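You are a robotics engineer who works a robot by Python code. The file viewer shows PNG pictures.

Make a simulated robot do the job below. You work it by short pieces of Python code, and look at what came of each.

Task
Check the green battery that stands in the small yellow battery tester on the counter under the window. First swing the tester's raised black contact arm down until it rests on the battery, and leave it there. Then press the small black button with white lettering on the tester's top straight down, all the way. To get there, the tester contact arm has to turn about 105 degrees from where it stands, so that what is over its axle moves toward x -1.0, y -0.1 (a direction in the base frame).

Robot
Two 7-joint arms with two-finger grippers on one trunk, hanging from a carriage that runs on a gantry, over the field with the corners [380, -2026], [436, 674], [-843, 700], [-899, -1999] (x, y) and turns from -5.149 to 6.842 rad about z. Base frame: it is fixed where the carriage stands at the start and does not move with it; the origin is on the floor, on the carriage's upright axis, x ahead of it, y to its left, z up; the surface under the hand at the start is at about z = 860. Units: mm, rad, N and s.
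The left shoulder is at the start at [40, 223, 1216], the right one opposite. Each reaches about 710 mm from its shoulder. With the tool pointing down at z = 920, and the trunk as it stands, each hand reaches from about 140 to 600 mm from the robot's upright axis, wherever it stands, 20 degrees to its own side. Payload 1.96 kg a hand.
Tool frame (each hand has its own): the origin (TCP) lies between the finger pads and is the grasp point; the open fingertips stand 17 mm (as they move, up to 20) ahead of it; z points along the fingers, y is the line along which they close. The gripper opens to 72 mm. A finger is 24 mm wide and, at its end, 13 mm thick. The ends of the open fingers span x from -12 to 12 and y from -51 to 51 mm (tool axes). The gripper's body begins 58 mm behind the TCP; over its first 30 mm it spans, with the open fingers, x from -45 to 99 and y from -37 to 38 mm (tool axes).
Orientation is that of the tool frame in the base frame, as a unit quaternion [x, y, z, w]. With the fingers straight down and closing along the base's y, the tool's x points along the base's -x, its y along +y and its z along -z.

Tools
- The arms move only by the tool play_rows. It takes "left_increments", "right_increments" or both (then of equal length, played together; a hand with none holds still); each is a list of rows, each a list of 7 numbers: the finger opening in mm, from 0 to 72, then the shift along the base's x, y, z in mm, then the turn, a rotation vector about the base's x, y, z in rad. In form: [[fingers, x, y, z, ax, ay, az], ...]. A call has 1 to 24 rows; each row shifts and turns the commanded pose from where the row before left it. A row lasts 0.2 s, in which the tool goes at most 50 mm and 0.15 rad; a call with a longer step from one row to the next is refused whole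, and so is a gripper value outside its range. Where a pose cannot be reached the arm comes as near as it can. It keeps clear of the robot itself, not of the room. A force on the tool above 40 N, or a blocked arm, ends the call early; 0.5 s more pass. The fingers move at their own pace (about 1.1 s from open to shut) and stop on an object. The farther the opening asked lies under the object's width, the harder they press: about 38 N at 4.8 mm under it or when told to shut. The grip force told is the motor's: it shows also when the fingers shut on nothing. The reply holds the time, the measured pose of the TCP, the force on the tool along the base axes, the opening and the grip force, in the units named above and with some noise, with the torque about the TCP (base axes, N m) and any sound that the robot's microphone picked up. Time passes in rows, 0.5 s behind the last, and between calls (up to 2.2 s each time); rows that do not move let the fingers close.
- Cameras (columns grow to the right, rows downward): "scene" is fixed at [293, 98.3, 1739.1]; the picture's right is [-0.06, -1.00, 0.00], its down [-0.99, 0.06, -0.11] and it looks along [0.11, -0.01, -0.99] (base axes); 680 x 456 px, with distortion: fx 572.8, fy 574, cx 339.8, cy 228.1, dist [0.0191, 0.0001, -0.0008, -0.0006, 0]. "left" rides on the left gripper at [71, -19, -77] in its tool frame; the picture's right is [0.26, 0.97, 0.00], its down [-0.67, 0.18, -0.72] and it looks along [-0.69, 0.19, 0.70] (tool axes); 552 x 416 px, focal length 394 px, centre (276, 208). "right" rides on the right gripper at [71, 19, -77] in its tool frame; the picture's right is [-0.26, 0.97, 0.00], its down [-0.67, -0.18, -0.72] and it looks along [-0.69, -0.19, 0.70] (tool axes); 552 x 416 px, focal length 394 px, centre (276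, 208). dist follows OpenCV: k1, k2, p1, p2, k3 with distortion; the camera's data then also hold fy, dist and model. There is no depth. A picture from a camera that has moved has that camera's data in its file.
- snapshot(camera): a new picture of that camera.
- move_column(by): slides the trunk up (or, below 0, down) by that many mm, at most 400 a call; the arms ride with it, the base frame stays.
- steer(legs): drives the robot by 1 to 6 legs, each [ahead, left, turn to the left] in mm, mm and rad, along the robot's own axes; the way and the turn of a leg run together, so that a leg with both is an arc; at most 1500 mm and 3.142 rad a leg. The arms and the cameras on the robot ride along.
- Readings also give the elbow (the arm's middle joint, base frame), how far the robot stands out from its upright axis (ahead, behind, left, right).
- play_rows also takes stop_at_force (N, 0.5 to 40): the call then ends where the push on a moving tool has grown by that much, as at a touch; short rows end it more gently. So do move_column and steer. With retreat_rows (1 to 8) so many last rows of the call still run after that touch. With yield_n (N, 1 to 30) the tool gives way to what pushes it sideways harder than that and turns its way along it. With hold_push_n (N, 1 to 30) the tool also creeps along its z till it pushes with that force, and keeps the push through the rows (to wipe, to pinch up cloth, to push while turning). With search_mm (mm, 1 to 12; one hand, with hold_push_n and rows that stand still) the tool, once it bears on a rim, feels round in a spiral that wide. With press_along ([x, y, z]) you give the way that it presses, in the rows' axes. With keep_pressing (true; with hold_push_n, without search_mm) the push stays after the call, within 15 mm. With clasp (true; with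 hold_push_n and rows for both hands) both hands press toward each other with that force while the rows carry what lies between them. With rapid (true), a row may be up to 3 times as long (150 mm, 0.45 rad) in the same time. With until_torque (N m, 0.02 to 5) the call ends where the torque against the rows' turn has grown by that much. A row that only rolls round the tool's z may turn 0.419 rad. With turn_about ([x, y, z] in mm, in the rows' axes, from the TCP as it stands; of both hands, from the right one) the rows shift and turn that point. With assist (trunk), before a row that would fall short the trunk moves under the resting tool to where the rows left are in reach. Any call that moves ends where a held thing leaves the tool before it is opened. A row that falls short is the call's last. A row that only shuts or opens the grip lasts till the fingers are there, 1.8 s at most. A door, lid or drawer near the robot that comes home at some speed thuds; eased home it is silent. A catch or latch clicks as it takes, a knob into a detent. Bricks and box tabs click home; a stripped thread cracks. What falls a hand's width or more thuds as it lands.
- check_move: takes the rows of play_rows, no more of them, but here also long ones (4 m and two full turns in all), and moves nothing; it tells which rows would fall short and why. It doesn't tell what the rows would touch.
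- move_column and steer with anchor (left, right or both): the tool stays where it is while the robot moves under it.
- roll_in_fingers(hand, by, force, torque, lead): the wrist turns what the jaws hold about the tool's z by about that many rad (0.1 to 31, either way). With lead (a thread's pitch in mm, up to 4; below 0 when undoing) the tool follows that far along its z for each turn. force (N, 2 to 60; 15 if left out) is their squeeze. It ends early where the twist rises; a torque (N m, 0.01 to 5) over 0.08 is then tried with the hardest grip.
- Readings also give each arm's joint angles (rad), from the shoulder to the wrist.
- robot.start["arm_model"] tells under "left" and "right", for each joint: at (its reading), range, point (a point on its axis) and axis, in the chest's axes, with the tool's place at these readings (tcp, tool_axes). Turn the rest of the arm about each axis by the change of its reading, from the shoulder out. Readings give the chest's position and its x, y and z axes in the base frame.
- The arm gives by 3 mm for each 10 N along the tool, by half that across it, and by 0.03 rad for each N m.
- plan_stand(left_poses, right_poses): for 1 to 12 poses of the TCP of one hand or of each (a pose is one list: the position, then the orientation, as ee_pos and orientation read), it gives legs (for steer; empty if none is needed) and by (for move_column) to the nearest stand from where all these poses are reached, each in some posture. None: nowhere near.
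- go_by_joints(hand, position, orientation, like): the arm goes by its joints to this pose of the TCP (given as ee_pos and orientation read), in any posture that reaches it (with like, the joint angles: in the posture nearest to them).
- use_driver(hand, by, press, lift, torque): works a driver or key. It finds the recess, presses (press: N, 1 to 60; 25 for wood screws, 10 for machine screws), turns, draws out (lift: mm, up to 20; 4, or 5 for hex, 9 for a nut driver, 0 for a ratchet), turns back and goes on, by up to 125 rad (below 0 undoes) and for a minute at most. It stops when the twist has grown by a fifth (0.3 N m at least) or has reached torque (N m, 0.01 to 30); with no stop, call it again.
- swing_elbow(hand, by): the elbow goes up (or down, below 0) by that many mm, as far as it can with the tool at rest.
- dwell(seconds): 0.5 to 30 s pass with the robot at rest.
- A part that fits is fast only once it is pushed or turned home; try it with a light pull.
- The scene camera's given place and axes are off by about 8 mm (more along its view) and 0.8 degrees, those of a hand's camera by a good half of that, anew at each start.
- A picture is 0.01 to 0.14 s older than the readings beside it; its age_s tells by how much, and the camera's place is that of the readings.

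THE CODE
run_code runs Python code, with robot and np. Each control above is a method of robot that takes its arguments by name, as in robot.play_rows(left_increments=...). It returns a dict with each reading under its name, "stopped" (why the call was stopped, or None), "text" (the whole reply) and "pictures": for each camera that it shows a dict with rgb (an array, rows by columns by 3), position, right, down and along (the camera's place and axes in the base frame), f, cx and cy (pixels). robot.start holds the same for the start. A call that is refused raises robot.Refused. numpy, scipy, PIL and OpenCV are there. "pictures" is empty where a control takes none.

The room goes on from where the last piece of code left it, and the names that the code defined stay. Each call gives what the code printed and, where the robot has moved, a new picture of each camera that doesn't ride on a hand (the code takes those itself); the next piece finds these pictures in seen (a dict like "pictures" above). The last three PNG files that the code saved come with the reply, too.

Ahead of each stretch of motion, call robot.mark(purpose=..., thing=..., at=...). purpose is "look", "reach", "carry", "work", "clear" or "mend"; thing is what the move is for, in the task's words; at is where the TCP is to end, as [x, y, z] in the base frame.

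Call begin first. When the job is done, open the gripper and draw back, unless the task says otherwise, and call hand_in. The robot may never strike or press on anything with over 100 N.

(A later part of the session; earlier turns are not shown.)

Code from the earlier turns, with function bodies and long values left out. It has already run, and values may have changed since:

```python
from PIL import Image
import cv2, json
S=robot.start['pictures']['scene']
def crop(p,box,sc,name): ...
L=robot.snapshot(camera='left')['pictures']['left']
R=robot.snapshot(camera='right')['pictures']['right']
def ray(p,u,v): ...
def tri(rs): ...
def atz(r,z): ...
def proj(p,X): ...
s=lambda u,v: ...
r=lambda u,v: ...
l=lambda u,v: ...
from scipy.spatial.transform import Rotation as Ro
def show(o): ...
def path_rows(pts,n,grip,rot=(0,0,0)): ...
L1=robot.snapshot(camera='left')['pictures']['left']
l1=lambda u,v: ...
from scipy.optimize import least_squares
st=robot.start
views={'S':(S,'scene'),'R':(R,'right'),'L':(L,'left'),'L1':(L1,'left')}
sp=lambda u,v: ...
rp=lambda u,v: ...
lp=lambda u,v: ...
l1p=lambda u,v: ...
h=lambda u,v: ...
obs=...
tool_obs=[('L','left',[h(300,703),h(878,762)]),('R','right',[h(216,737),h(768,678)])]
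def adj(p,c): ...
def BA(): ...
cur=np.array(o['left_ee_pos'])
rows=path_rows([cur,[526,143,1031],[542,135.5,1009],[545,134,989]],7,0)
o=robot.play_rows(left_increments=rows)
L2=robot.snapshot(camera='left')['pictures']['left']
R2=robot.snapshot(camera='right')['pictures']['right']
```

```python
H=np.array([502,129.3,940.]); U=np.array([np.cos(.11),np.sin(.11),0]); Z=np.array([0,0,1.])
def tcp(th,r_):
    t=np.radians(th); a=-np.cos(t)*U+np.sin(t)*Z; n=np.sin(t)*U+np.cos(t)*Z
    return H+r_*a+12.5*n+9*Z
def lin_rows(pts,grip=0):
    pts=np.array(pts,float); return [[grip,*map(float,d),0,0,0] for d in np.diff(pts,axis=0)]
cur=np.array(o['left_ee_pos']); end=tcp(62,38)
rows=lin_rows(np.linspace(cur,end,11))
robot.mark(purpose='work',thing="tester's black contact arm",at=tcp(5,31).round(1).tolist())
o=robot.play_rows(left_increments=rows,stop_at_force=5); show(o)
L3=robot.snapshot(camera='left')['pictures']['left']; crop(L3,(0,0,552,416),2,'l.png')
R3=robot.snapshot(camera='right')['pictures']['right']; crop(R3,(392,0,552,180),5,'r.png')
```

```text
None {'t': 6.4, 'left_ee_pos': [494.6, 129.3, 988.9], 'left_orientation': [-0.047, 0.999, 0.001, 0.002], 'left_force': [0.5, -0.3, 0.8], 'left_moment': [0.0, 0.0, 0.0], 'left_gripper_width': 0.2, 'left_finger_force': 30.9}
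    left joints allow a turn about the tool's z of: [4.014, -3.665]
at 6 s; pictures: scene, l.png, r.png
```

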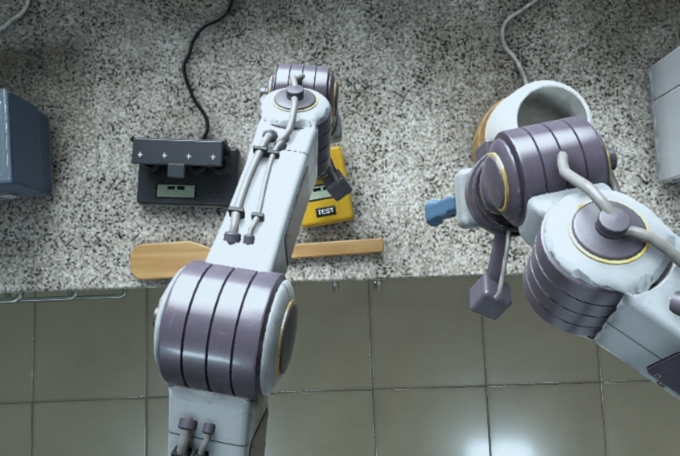

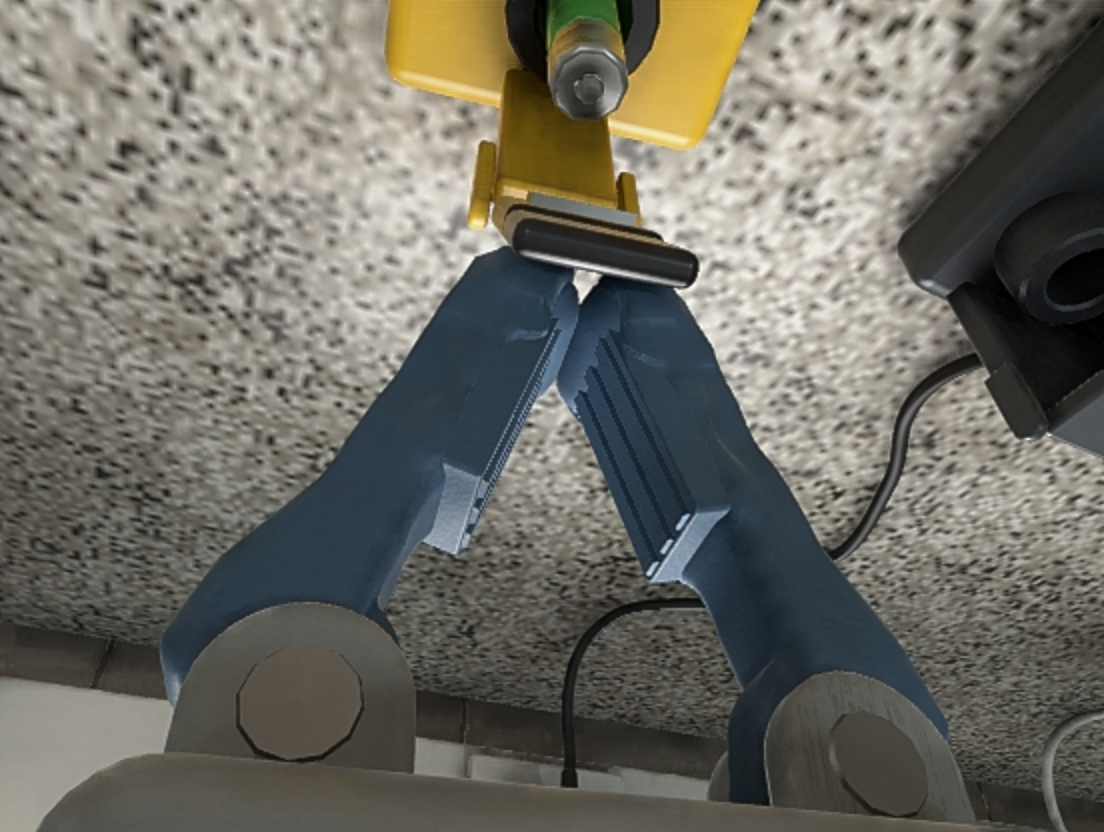

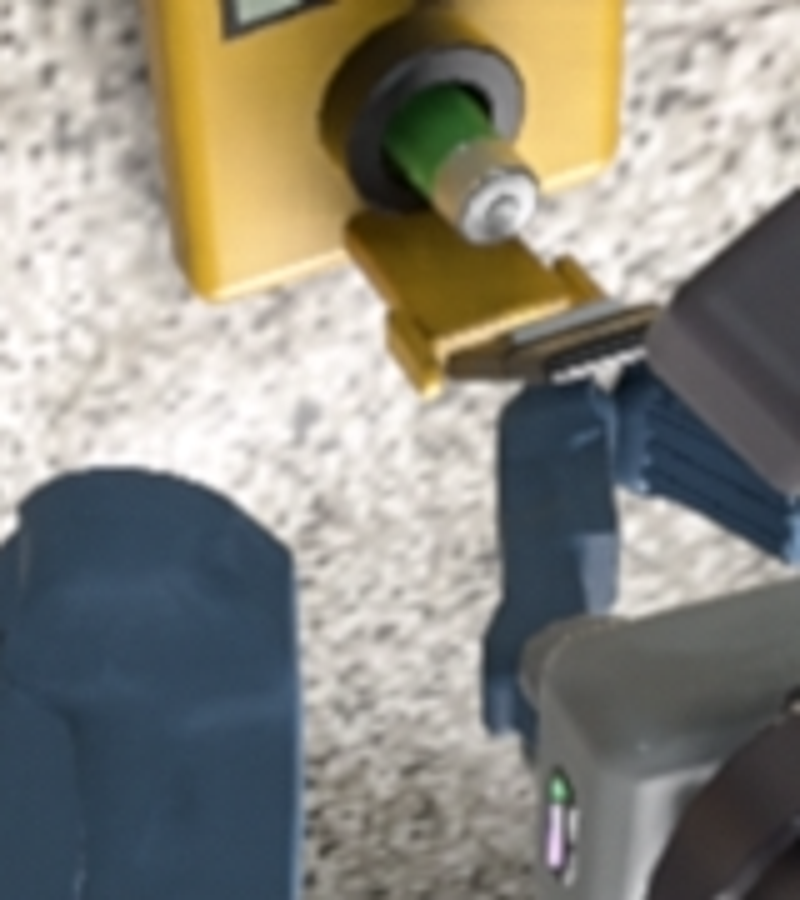

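```python
views['L3']=(L3,'left')
obs['bat']['L3']=h(589,86); obs['ear-y']['L3']=h(478,222); obs['body+y']['L3']=h(694,143); obs['body-y']['L3']=h(396,79)
C,PT=BA()
pts=[end]+[tcp(th,np.interp(th,[5,62],[31,38])) for th in np.linspace(62,10,9)[1:]]
last=pts[-1]; pts+=[last+[-0.3,0,-1.5*i] for i in range(1,9)]
print(np.round(pts,1))
o=robot.play_rows(left_increments=lin_rows(pts),stop_at_force=4); show(o)
L4=robot.snapshot(camera='left')['pictures']['left']; crop(L4,(0,0,552,416),2,'l.png')
R4=robot.snapshot(camera='right')['pictures']['right']; crop(R4,(392,0,552,180),5,'r.png')
```

```text
cost 21.12677577183286 {'scene': array([-2.5100e-01, -3.6770e+00,  1.1522e+01, -4.0000e-03, -9.0000e-03,
       -2.0000e-03]), 'left': array([-1.564, -1.233,  1.083, -0.004,  0.004,  0.002]), 'right': array([ 4.078e+00, -1.960e-01, -3.874e+00,  1.000e-03,  5.000e-03,
       -3.000e-03])} [ 12.13302338  23.75898671 -50.91337148]
tip+y [517.1 143.9 987.8] [1.9 1.2 2.1]
tip-y [519.3 120.5 989.8] [2.1 1.1 2.6]
plate+y [501.7 138.4 957.7] [1.9 1.2 2.3]
plate-y [502.8 122.  959.3] [2.2 1.2 3.3]
base+y [497.6 141.1 940.6] [2.2 1.3 3.7]
base-y [499.3 118.5 942.5] [2.2 1.2 3.6]
ear+y [500.5 144.3 941.8] [2.3 1.3 3.6]
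ear-y [504.  116.4 939.9] [2.2 1.1 2.9]
body+y [501.1 168.1 880.4] [2.3 1.5 3.6]
body-y [511.   94.4 879.6] [2.6 1.2 4.6]
bat [477.  127.8 931.2] [2.2 1.3 3.8]
disp [456.7  94.5 887. ] [2.5 1.4 5.6]
c1 [491.3 271.5 940.5] [2.1 1.7 2.8]
c2 [494.5 306.5 939.6] [2.1 1.7 2.7]
c3 [497.4 340.4 939.7] [2.1 1.8 2.7]
plug [782.5 247.5 954.9] [6.3 2.2 4.1]
pl2+y [505.3 138.8 967.1] [1.9 1.2 2.3]
pl2-y [506.8 122.5 968.3] [2.  1.1 2.9]
[[495.2 128.6 988.4]
 [491.3 128.1 986.7]
 [487.6 127.7 984.7]
 [484.3 127.3 982.3]
 [481.3 127.  979.6]
 [478.7 126.7 976.6]
 [476.5 126.5 973.5]
 [474.6 126.3 970.2]
 [473.2 126.1 966.8]
 [472.9 126.1 965.3]
 [472.9 126.1 963.8]
 [472.9 126.1 962.3]
 [472.9 126.1 960.8]
 [472.9 126.1 959.3]
 [472.9 126.1 957.8]
 [472.9 126.1 956.3]
 [472.9 126.1 954.8]]
stopped in row 16 (left hand): the force on the tool changed by as much as was asked; the commanded pose now lies on the row's line, as far along as the tool got {'t': 10.2, 'left_ee_pos': [471.6, 125.0, 958.3], 'left_orientation': [-0.047, 0.999, 0.001, 0.002], 'left_force': [0.4, -0.3, -0.2], 'left_moment': [0.02, 0.0, -0.01], 'left_gripper_width': 0.2, 'left_finger_force': 33.1}
    left joints allow a turn about the tool's z of: [3.665, -3.665]
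    stopped in row 16 (left hand): the force on the tool changed by as much as was asked; the commanded pose now lies on the row's line, as far along as the tool got
at 10 s; pictures: scene, l.png, r.png
```

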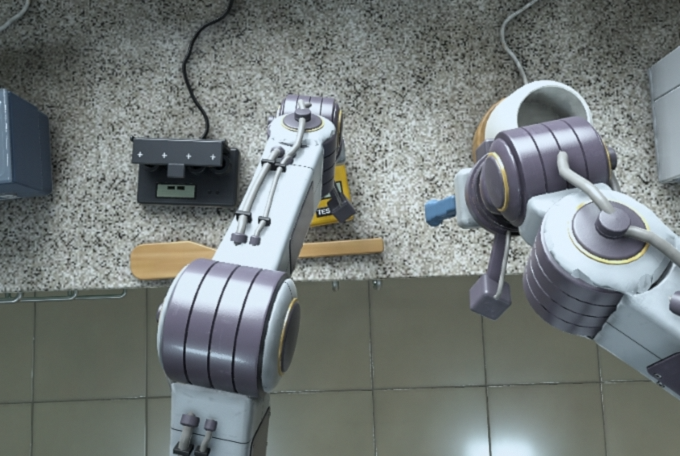

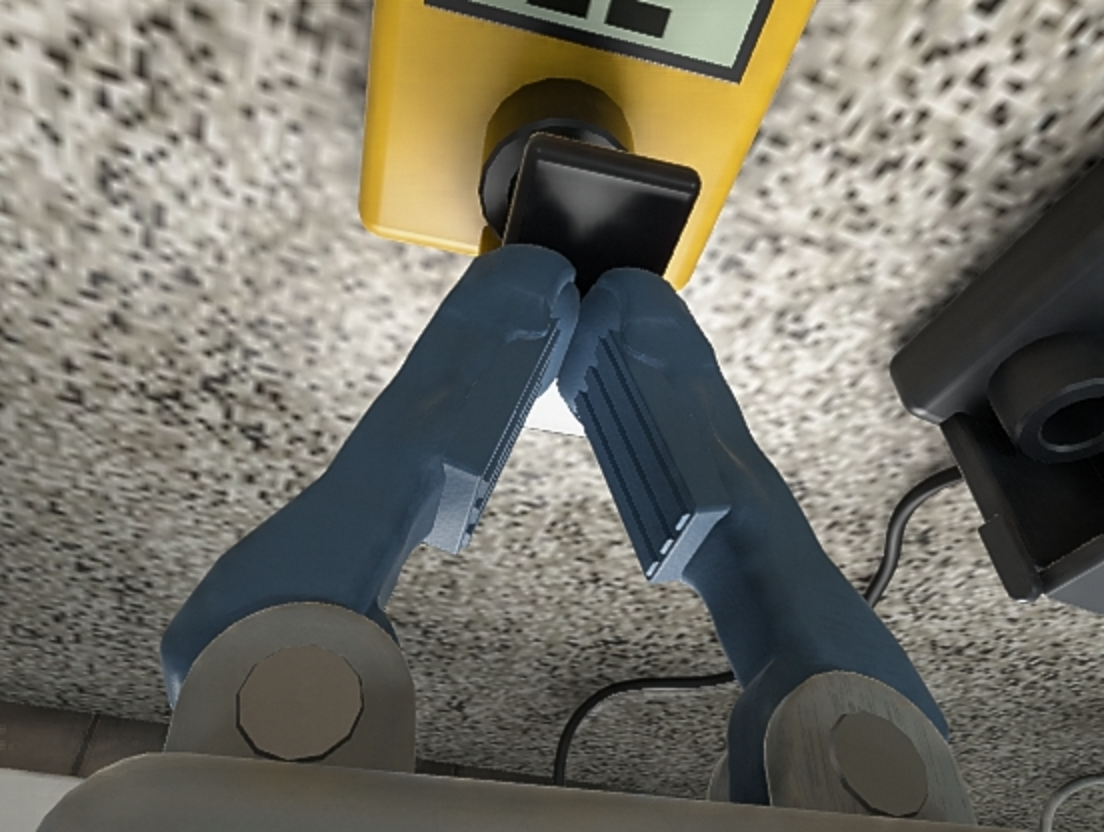

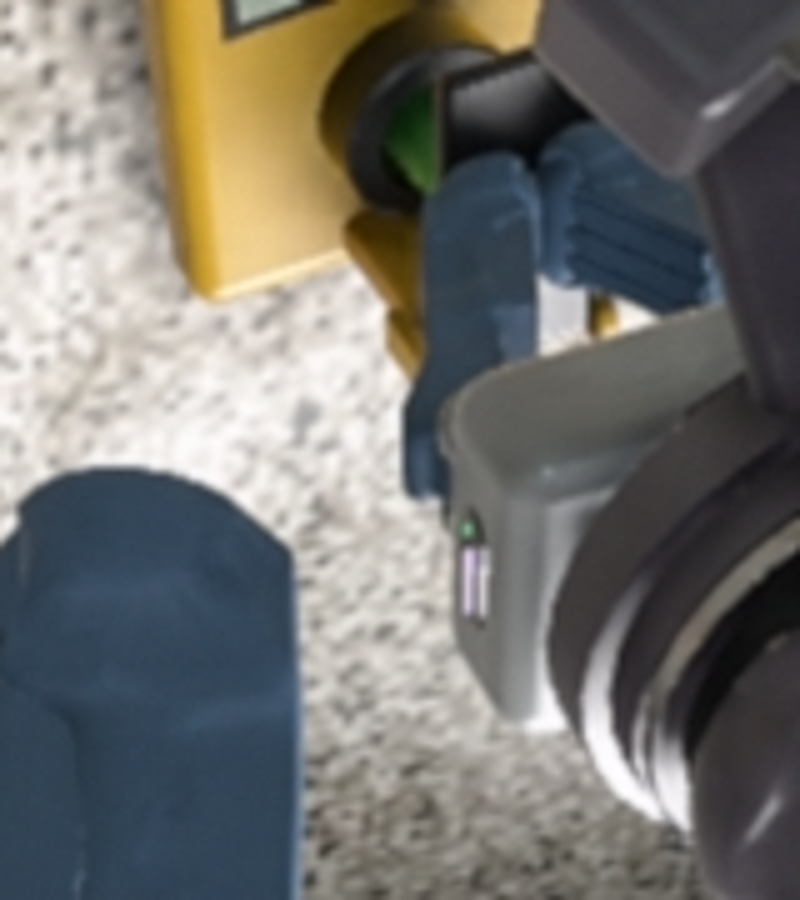

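```python
views['L4']=(L4,'left'); views['R4']=(R4,'right')
s7=lambda u,v:(270+u/7,105+v/7)
obs['ctip-y']=dict(L4=h(528,138),R4=(392+437/5,80/5))
obs['disp+y']=dict(L4=h(741,84),S=sp(196,910))
obs['body-y']['L4']=h(368,228)
C,PT=BA()
V={k:adj(p,C[c]) for k,(p,c) in views.items()}
hg=(PT['ear+y']+PT['ear-y'])/2-[0,0,2]
for n in ('tip-y','ctip-y'):
    d=PT[n]-hg; print(n,np.degrees(np.arctan2(d[2],-d@U)),np.hypot(d[2],d@U))
for z in (886,890,894): print(z,[atz(ray(V['S'],*s7(*q)),z) for q in [(391,747),(319,724),(455,705),(464,766),(329,789)]])
```

```text
cost 21.32704788263795 {'scene': array([-4.3700e-01, -3.4590e+00,  1.1722e+01, -4.0000e-03, -8.0000e-03,
       -3.0000e-03]), 'left': array([-1.603, -1.197,  1.079, -0.003,  0.004,  0.002]), 'right': array([ 4.116e+00, -1.570e-01, -3.832e+00,  1.000e-03,  4.000e-03,
       -4.000e-03])} [ 12.02484776  23.78418869 -50.90113114]
tip+y [517.1 143.9 987.9] [1.9 1.1 2.1]
tip-y [519.3 120.5 989.8] [2.1 1.1 2.6]
plate+y [501.7 138.4 957.8] [1.8 1.1 2.3]
plate-y [502.9 121.9 959.3] [2.2 1.1 3.2]
base+y [497.6 141.  940.6] [2.2 1.3 3.6]
base-y [499.4 118.4 942.5] [2.2 1.2 3.5]
ear+y [500.6 144.2 941.8] [2.2 1.3 3.6]
ear-y [504.1 116.3 939.9] [2.2 1.1 2.8]
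body+y [501.1 168.  880.5] [2.3 1.5 3.6]
body-y [511.1  94.2 879.5] [2.3 1.1 3.2]
bat [477.1 127.7 931.2] [2.2 1.3 3.7]
disp [456.8  94.4 887.1] [2.4 1.4 5.4]
c1 [491.3 271.4 940.5] [2.1 1.7 2.8]
c2 [494.5 306.3 939.6] [2.1 1.6 2.7]
c3 [497.4 340.3 939.7] [2.1 1.8 2.7]
plug [782.5 247.5 954.9] [6.3 2.2 4.1]
pl2+y [505.3 138.7 967.2] [1.9 1.1 2.3]
pl2-y [506.9 122.5 968.3] [2.  1.1 2.9]
ctip-y [447.9 111.2 942.4] [3.1 1.5 5.7]
disp+y [450.7 154.2 885.1] [2.1 1.5 3.6]
tip-y 107.22866153318971 53.29558986707021
ctip-y 3.6173731086933425 56.31064649199372
886 [array([412.4, 119.8, 886. ]), array([418.2, 134.8, 886. ]), array([420.6, 105.8, 886. ]), array([407.5, 104.6, 886. ]), array([404.3, 133.4, 886. ])]
890 [array([411.9, 119.7, 890. ]), array([417.7, 134.6, 890. ]), array([420. , 105.7, 890. ]), array([406.9, 104.6, 890. ]), array([403.8, 133.3, 890. ])]
894 [array([411.3, 119.6, 894. ]), array([417.1, 134.4, 894. ]), array([419.4, 105.7, 894. ]), array([406.4, 104.6, 894. ]), array([403.3, 133.1, 894. ])]
at 10 s; pictures: none, as the robot has not moved
```

```python
cur=np.array(o['left_ee_pos'])
rows=path_rows([cur,[465,124.5,972],[430,121.5,971],[412,120,938]],8,0)
print(np.round(cur+np.cumsum(np.array(rows)[:,1:4],0),1))
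robot.mark(purpose='reach',thing="black TEST button",at=[412,120,938])
o=robot.play_rows(left_increments=rows); show(o)
L5=robot.snapshot(camera='left')['pictures']['left']; crop(L5,(0,0,552,416),2,'l.png')
R5=robot.snapshot(camera='right')['pictures']['right']; crop(R5,(392,0,552,180),5,'r.png')
```

```text
[[469.5 124.8 964.6]
 [464.  124.4 972.9]
 [451.9 123.4 977. ]
 [436.2 122.  974.2]
 [423.9 121.  965.7]
 [417.3 120.4 954.6]
 [413.8 120.1 944.4]
 [412.  120.  938. ]]
None {'t': 12.3, 'left_ee_pos': [412.8, 120.0, 937.6], 'left_orientation': [-0.048, 0.999, 0.001, 0.002], 'left_force': [0.9, 0.1, -0.4], 'left_moment': [0.0, -0.03, 0.0], 'left_gripper_width': 0.2, 'left_finger_force': 30.5}
    left joints allow a turn about the tool's z of: [3.491, -3.316]
at 12 s; pictures: scene, l.png, r.png
```

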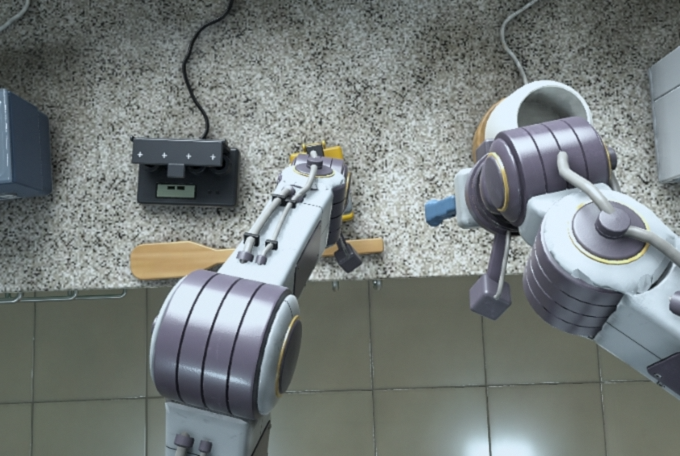

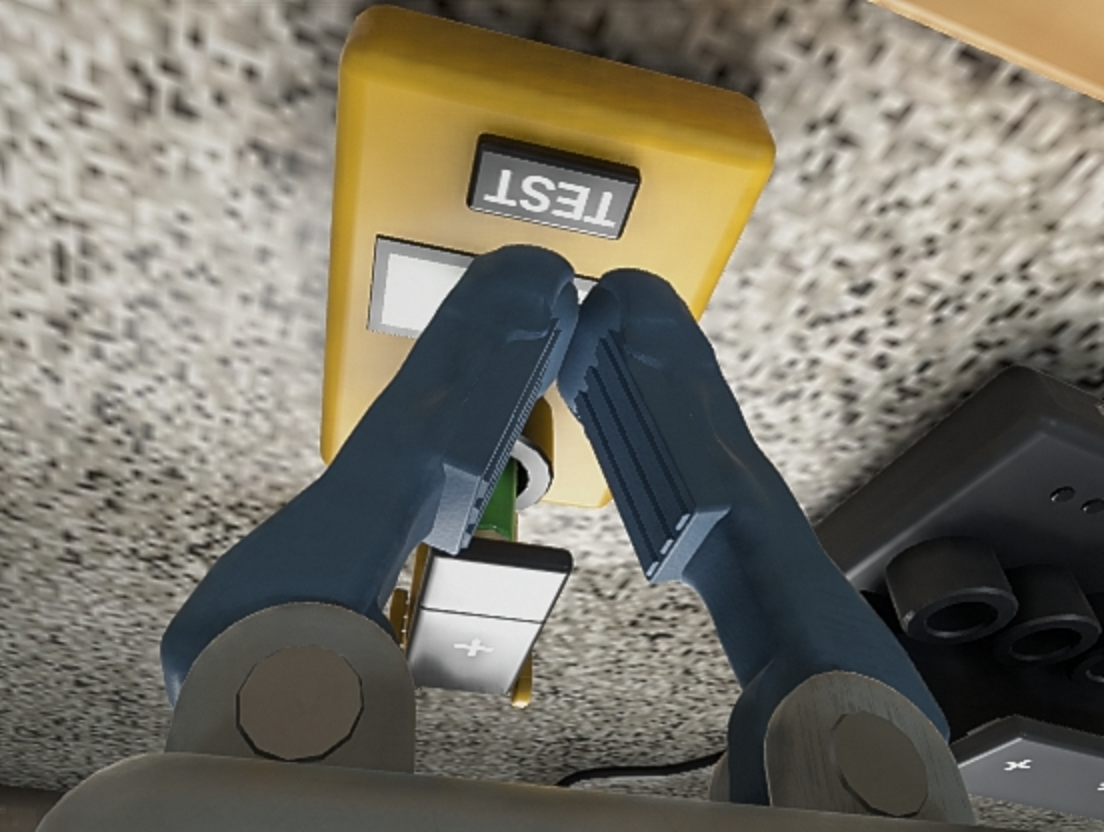

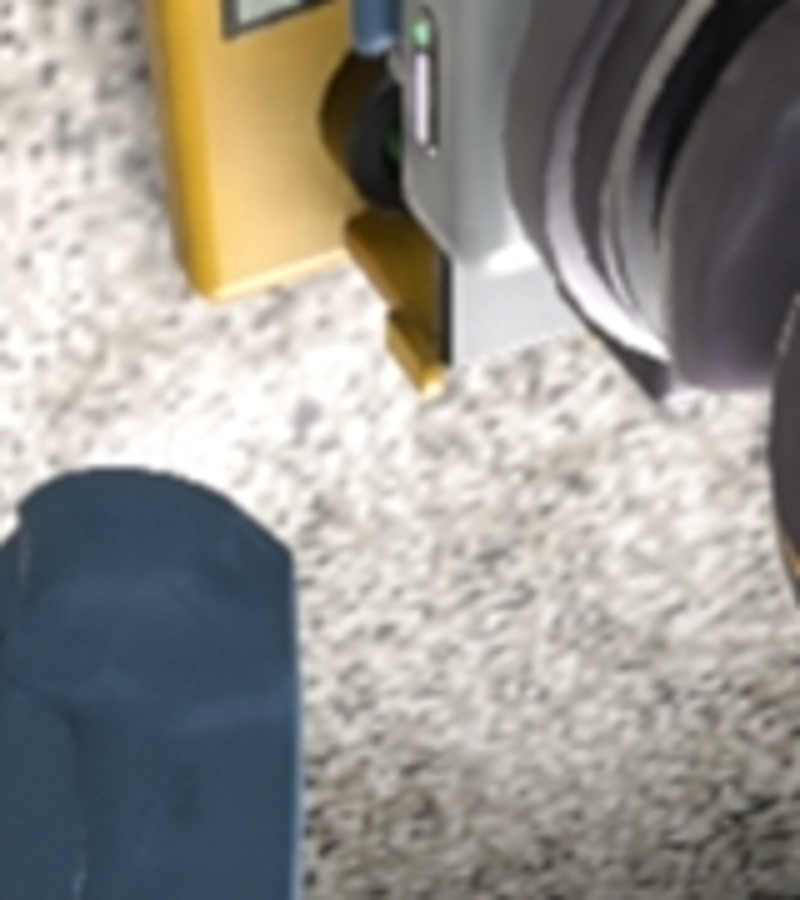

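```python
views['L5']=(L5,'left')
obs['disp']['L5']=h(369,330)
obs['dispn-y']=dict(L5=h(376,238),S=s7(499,531))
obs['b1']=dict(L5=h(619,239),S=s7(319,724))
obs['b2']=dict(L5=h(468,208),S=s7(455,705))
obs['b3']=dict(L5=h(482,147),S=s7(464,766))
obs['b4']=dict(L5=h(641,181),S=s7(329,789))
obs['ctip+y']=dict(L5=h(573,560),L4=h(700,177))
obs['ear+y']['L5']=h(521,700)
C,PT=BA()
B=np.mean([PT['b%d'%i] for i in range(1,5)],0); print('button',B)
hg=(PT['ear+y']+PT['ear-y'])/2-[0,0,2]
for n in ('tip+y','ctip+y'):
    d=PT[n]-hg; print(n,np.degrees(np.arctan2(d[2],-d@U)),np.hypot(d[2],d@U))
V={k:adj(p,C[c]) for k,(p,c) in views.items()}
Rm=Ro.from_quat(o['left_orientation']); tp=np.array(o['left_ee_pos'])
im=cv2.resize(L5['rgb'],None,fx=4,fy=4,interpolation=cv2.INTER_CUBIC)
for z in (10,18,25,32,40,tp[2]-B[2]):
    for y in (-6,0,6):
      u,v=proj(V['L5'],tp+Rm.apply([0,y,z])); cv2.circle(im,(int(u*4),int(v*4)),4,(255,0,0),-1)
Image.fromarray(im[0:1000,560:1600]).save('l.png')
```

```text
cost 25.972713180771773 {'scene': array([-2.260e+00, -3.138e+00,  9.538e+00, -4.000e-03, -6.000e-03,
       -3.000e-03]), 'left': array([-1.684, -1.254,  1.231, -0.004,  0.006,  0.003]), 'right': array([ 4.077e+00, -2.310e-01, -3.844e+00,  1.000e-03,  4.000e-03,
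       -4.000e-03])} [ 12.08783178  23.7637705  -50.84038833]
tip+y [517.5 144.3 987.2] [1.8 1.1 2.1]
tip-y [519.8 120.8 988.8] [2.  1.  2.6]
plate+y [502.  138.8 957. ] [1.8 1.1 2.3]
plate-y [503.3 122.3 958.3] [2.1 1.1 3.2]
base+y [498.1 141.5 939.5] [2.2 1.2 3.6]
base-y [499.8 118.8 941.3] [2.2 1.1 3.4]
ear+y [501.7 145.  938.5] [2.  1.1 2. ]
ear-y [504.5 116.7 939.1] [2.1 1.1 2.8]
body+y [501.2 168.5 880. ] [2.2 1.4 3.5]
body-y [511.4  94.4 878.7] [2.3 1.1 3.1]
bat [477.3 128.1 930.5] [2.2 1.2 3.6]
disp [457.4  94.7 883.8] [2.2 1.1 2.4]
c1 [491.4 272.  940.4] [2.1 1.6 2.8]
c2 [494.5 307.  939.6] [2.  1.5 2.7]
c3 [497.4 340.9 939.8] [2.1 1.7 2.7]
plug [782.8 248.1 954.6] [6.3 2.1 4. ]
pl2+y [505.6 139.1 966.4] [1.8 1.1 2.2]
pl2-y [507.1 122.8 967.5] [2.  1.1 2.9]
ctip-y [448.2 111.5 941.7] [3.1 1.5 5.7]
disp+y [450.6 154.4 885.4] [2.1 1.4 3.5]
dispn-y [466.5  92.6 837.8] [2.4 1.2 3.2]
b1 [418.3 135.2 883.8] [2.2 1.2 2.7]
b2 [420.4 106.  886.3] [2.2 1.1 2.9]
b3 [407.  104.7 888.7] [2.2 1.1 3.2]
b4 [404.3 133.3 886.5] [2.1 1.2 2.9]
ctip+y [446.8 135.5 938.6] [1.9 1.1 2.1]
button [412.48988113 119.77684226 886.33854945]
tip+y 107.41227831183271 52.82284493344192
ctip+y 1.891869038246867 55.44988207964667
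at 12 s; pictures: l.png
```

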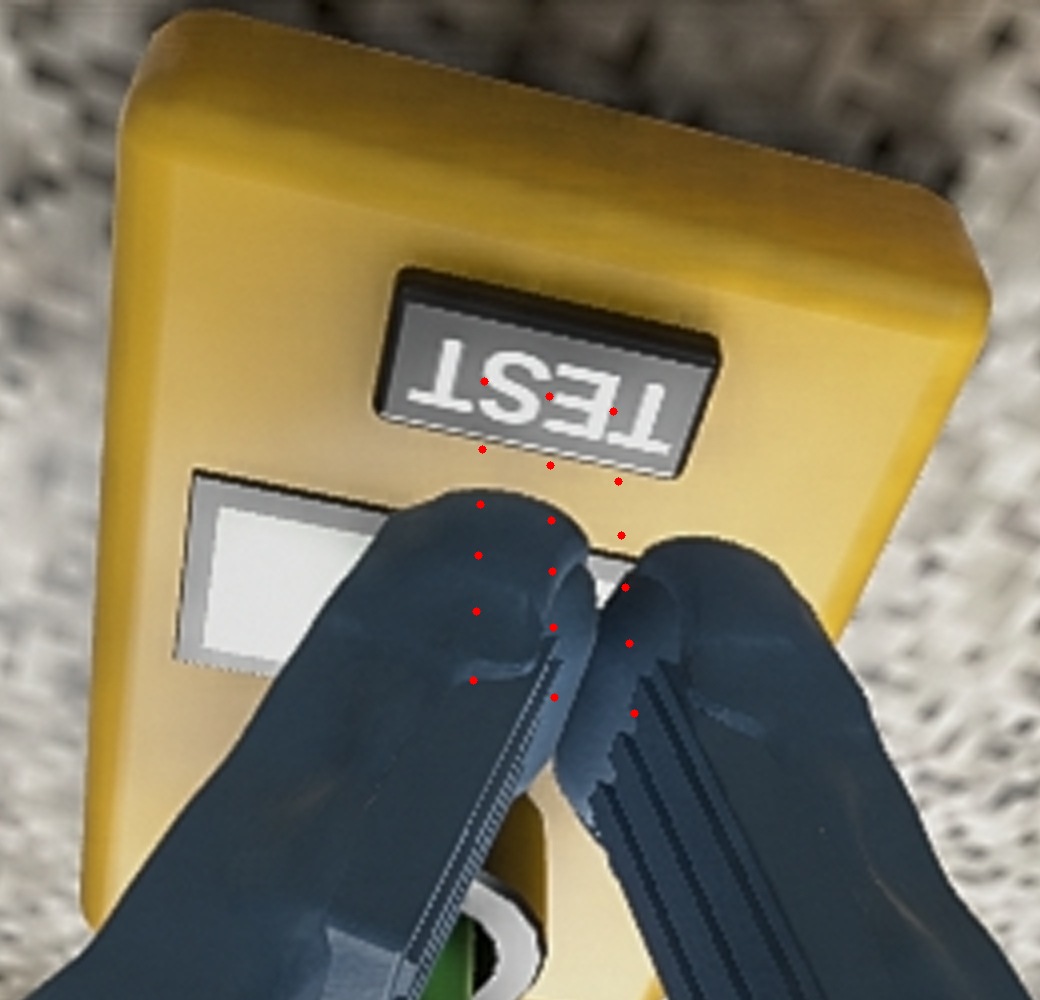

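```python
del obs['dispn-y']  # mismatched corner
robot.mark(purpose='work',thing="black TEST button",at=[412.5,120,899])
rows=[[0,0,0,-d,0,0,0] for d in [4,5,5,5,5,4,3,2,1.5,1.5,1,1,1]]
o=robot.play_rows(left_increments=rows,stop_at_force=16); show(o)
L6=robot.snapshot(camera='left')['pictures']['left']; crop(L6,(0,0,552,416),2,'l.png')
R6=robot.snapshot(camera='right')['pictures']['right']; crop(R6,(392,0,552,180),5,'r.png')
```

```text
None {'t': 15.1, 'left_ee_pos': [412.8, 121.4, 903.2], 'left_orientation': [-0.047, 0.999, 0.001, 0.001], 'left_force': [-1.8, 1.1, 8.1], 'left_moment': [0.03, 0.02, 0.0], 'left_gripper_width': 0.2, 'left_finger_force': 33.1}
    left joints allow a turn about the tool's z of: [3.491, -3.316]
    heard: click
at 15 s; pictures: scene, l.png, r.png
```

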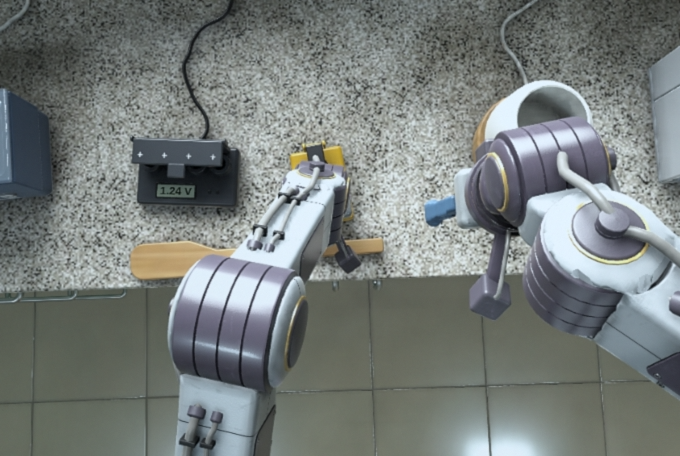

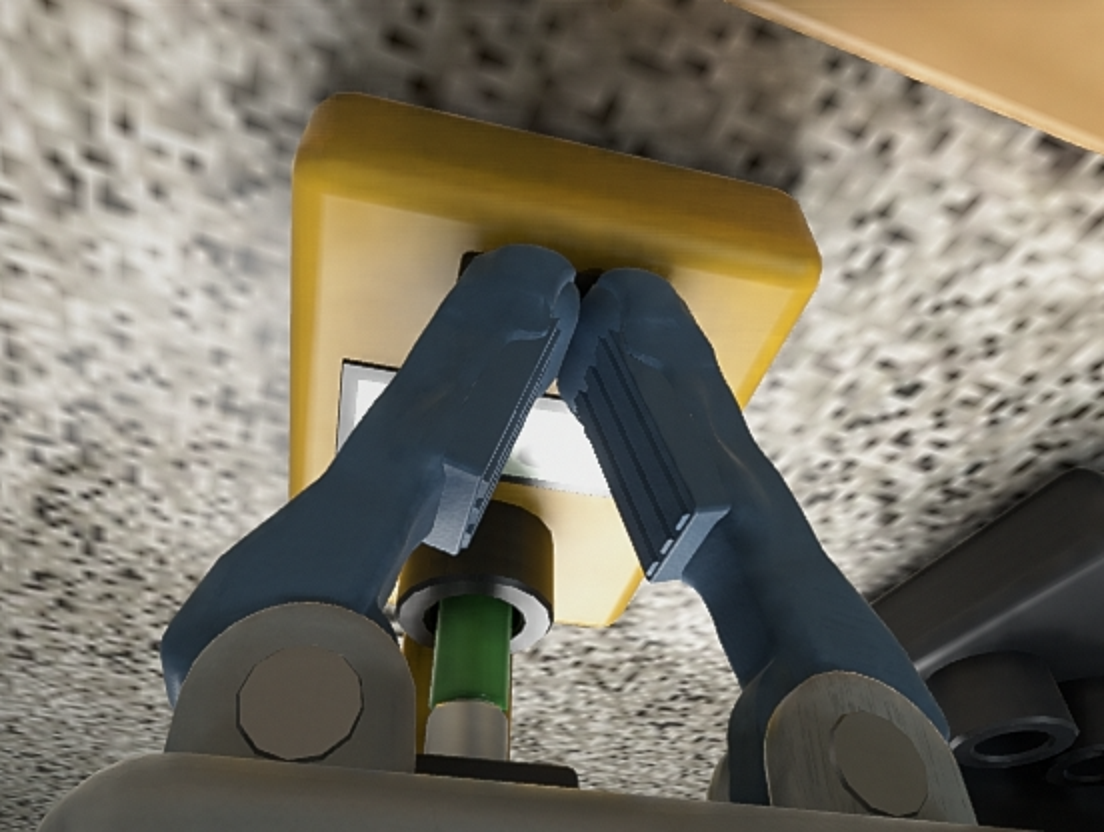

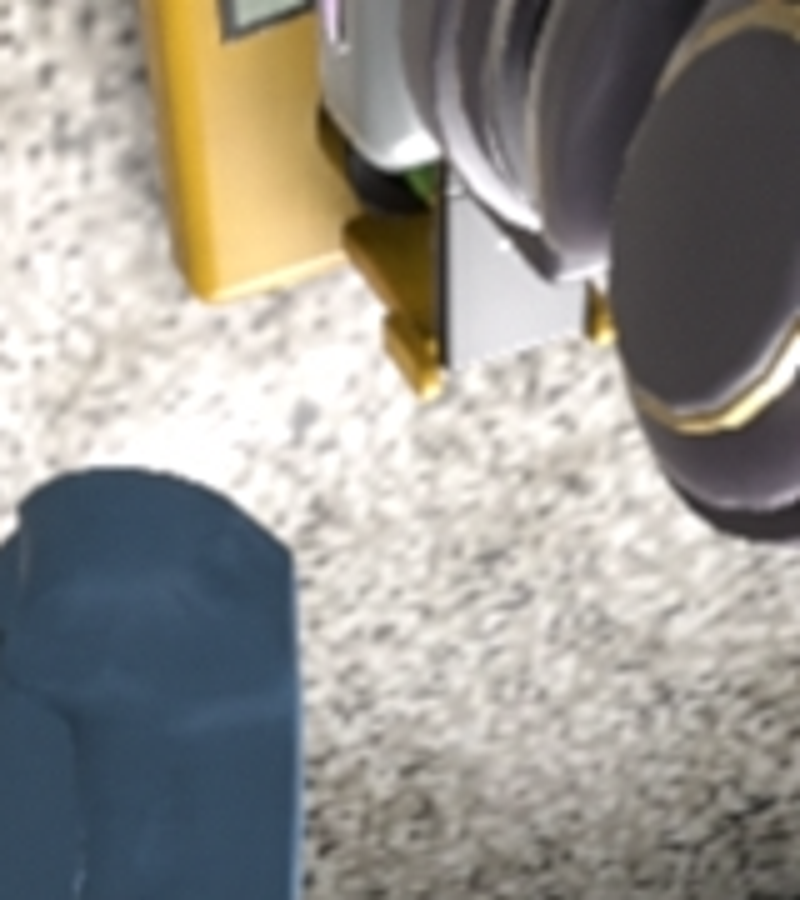

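```python
a=Image.fromarray(L5['rgb']).crop((220,55,280,115)).resize((600,600),Image.BICUBIC)
b=Image.fromarray(L6['rgb']).crop((215,110,275,170)).resize((600,600),Image.BICUBIC)
im=np.hstack([np.array(a),np.array(b)]); Image.fromarray((255*(im/255)**0.6).astype(np.uint8)).save('l.png')
V6=adj(L6,C['left'])
for dz in (0,-1,-2,-3): print(dz,(np.array(proj(V['L5'],PT['b3']+[0,0,dz]))-[220,55])*10,(np.array(proj(V6,PT['b3']+[0,0,dz]))-[215,110])*10+[600,0])
```

```text
0 [209.28888185 184.95856541] [802.36710346 227.16912205]
-1 [210.90572993 170.68264963] [804.68920286 205.7333564 ]
-2 [212.50578409 156.55501528] [806.9817027  184.57083032]
-3 [214.08930464 142.57336405] [809.24516533 163.67635246]
at 15 s; pictures: l.png
```

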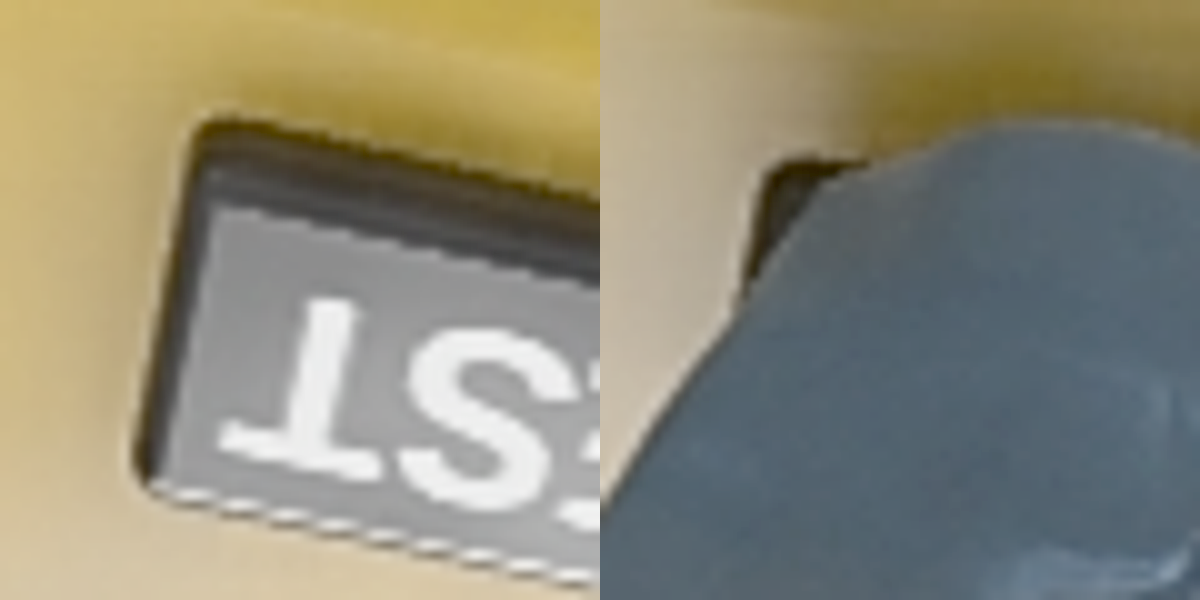

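```python
o=robot.play_rows(left_increments=[[0,0,0,-1.2,0,0,0],[0,0,0,-1,0,0,0]],stop_at_force=10); show(o)
```

```text
None {'t': 15.8, 'left_ee_pos': [413.0, 121.4, 903.0], 'left_orientation': [-0.047, 0.999, 0.001, 0.0], 'left_force': [-5.2, 0.2, 14.9], 'left_moment': [-0.02, 0.1, 0.02], 'left_gripper_width': 0.2, 'left_finger_force': 32.8}
    left joints allow a turn about the tool's z of: [3.491, -3.316]
at 16 s; pictures: scene
```

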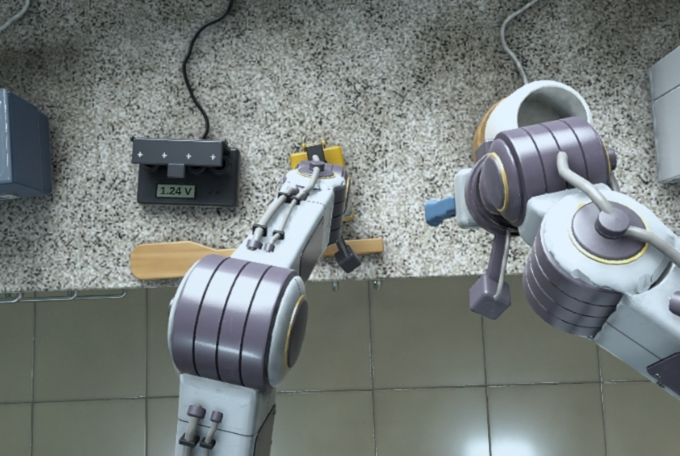

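```python
robot.mark(purpose='clear',thing="black TEST button",at=[390,205,1050])
rows=path_rows([[412,120,897],[411.5,120,925],[408,130,970],[390,205,1050]],9,0)
for r_ in rows[3:]: r_[0]=72
o=robot.play_rows(left_increments=rows); show(o)
L7=robot.snapshot(camera='left')['pictures']['left']; crop(L7,(0,0,552,416),2,'l.png')
R7=robot.snapshot(camera='right')['pictures']['right']; crop(R7,(392,0,552,180),5,'r.png')
S7=robot.snapshot(camera='scene')['pictures']['scene']; crop(S7,(270,105,380,240),7,'s.png')
```

```text
None {'t': 17.9, 'left_ee_pos': [390.8, 204.6, 1050.8], 'left_orientation': [-0.05, 0.999, -0.001, 0.0], 'left_force': [0.3, 0.0, 0.2], 'left_moment': [-0.01, -0.01, 0.02], 'left_gripper_width': 71.9, 'left_finger_force': 0.0}
    left joints allow a turn about the tool's z of: [2.967, -3.142]
at 18 s; pictures: scene, l.png, r.png, s.png
```

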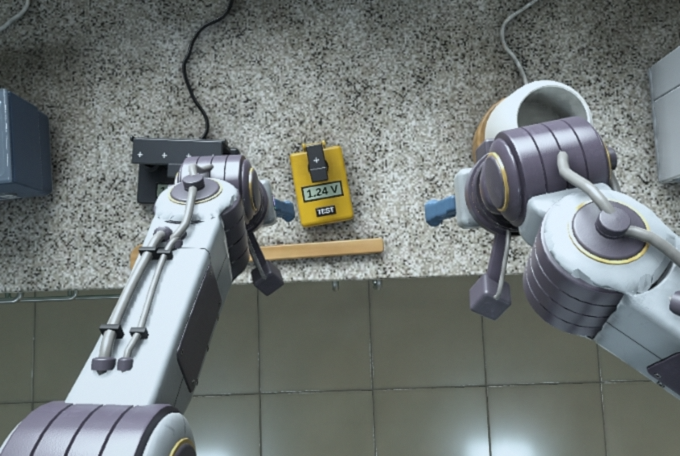

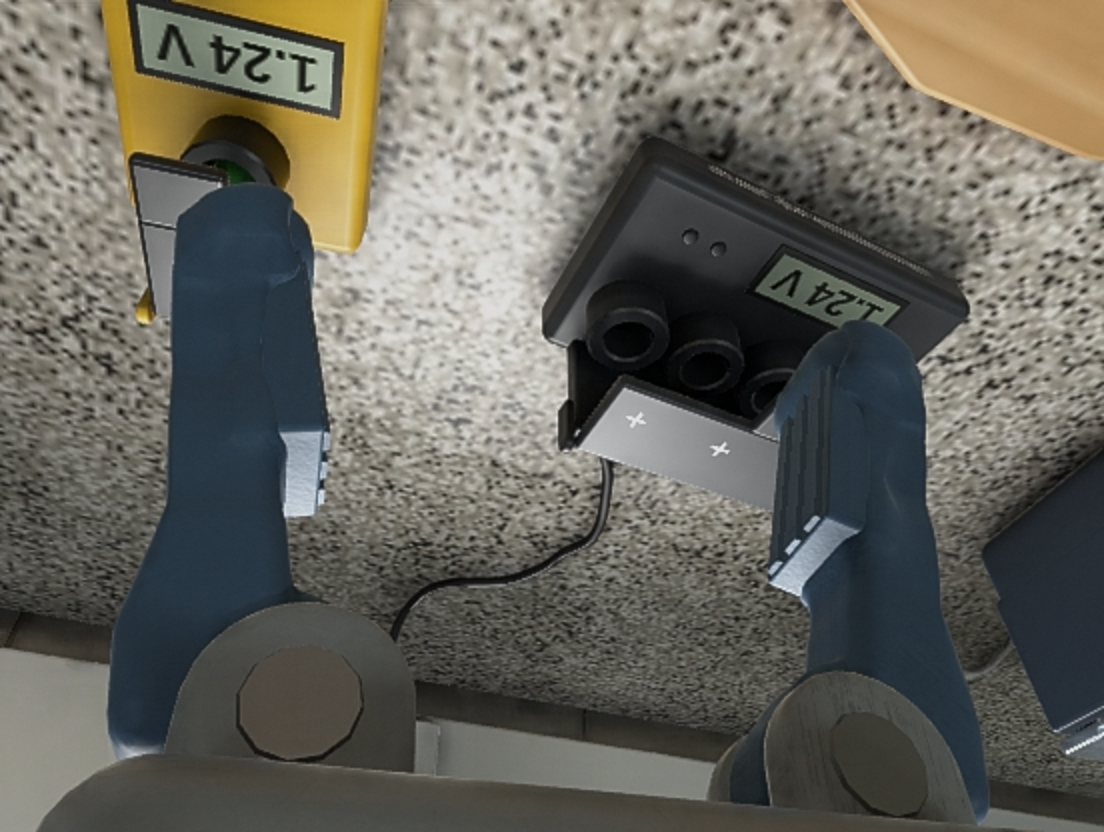

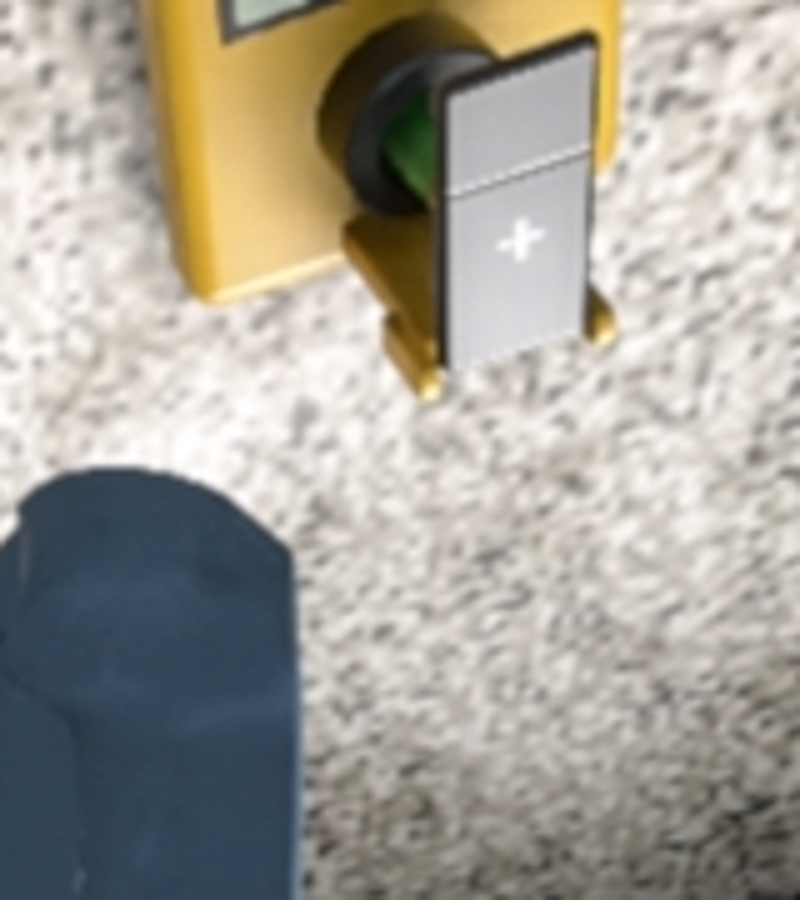

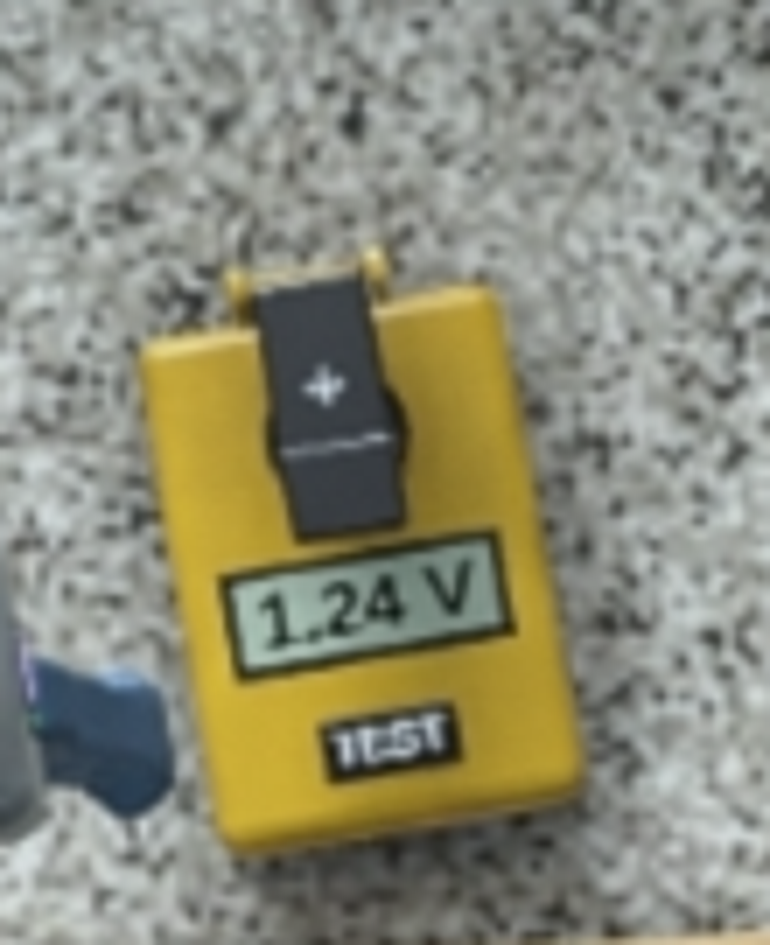

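Request:
hand_in()

```text
Handed in.
```

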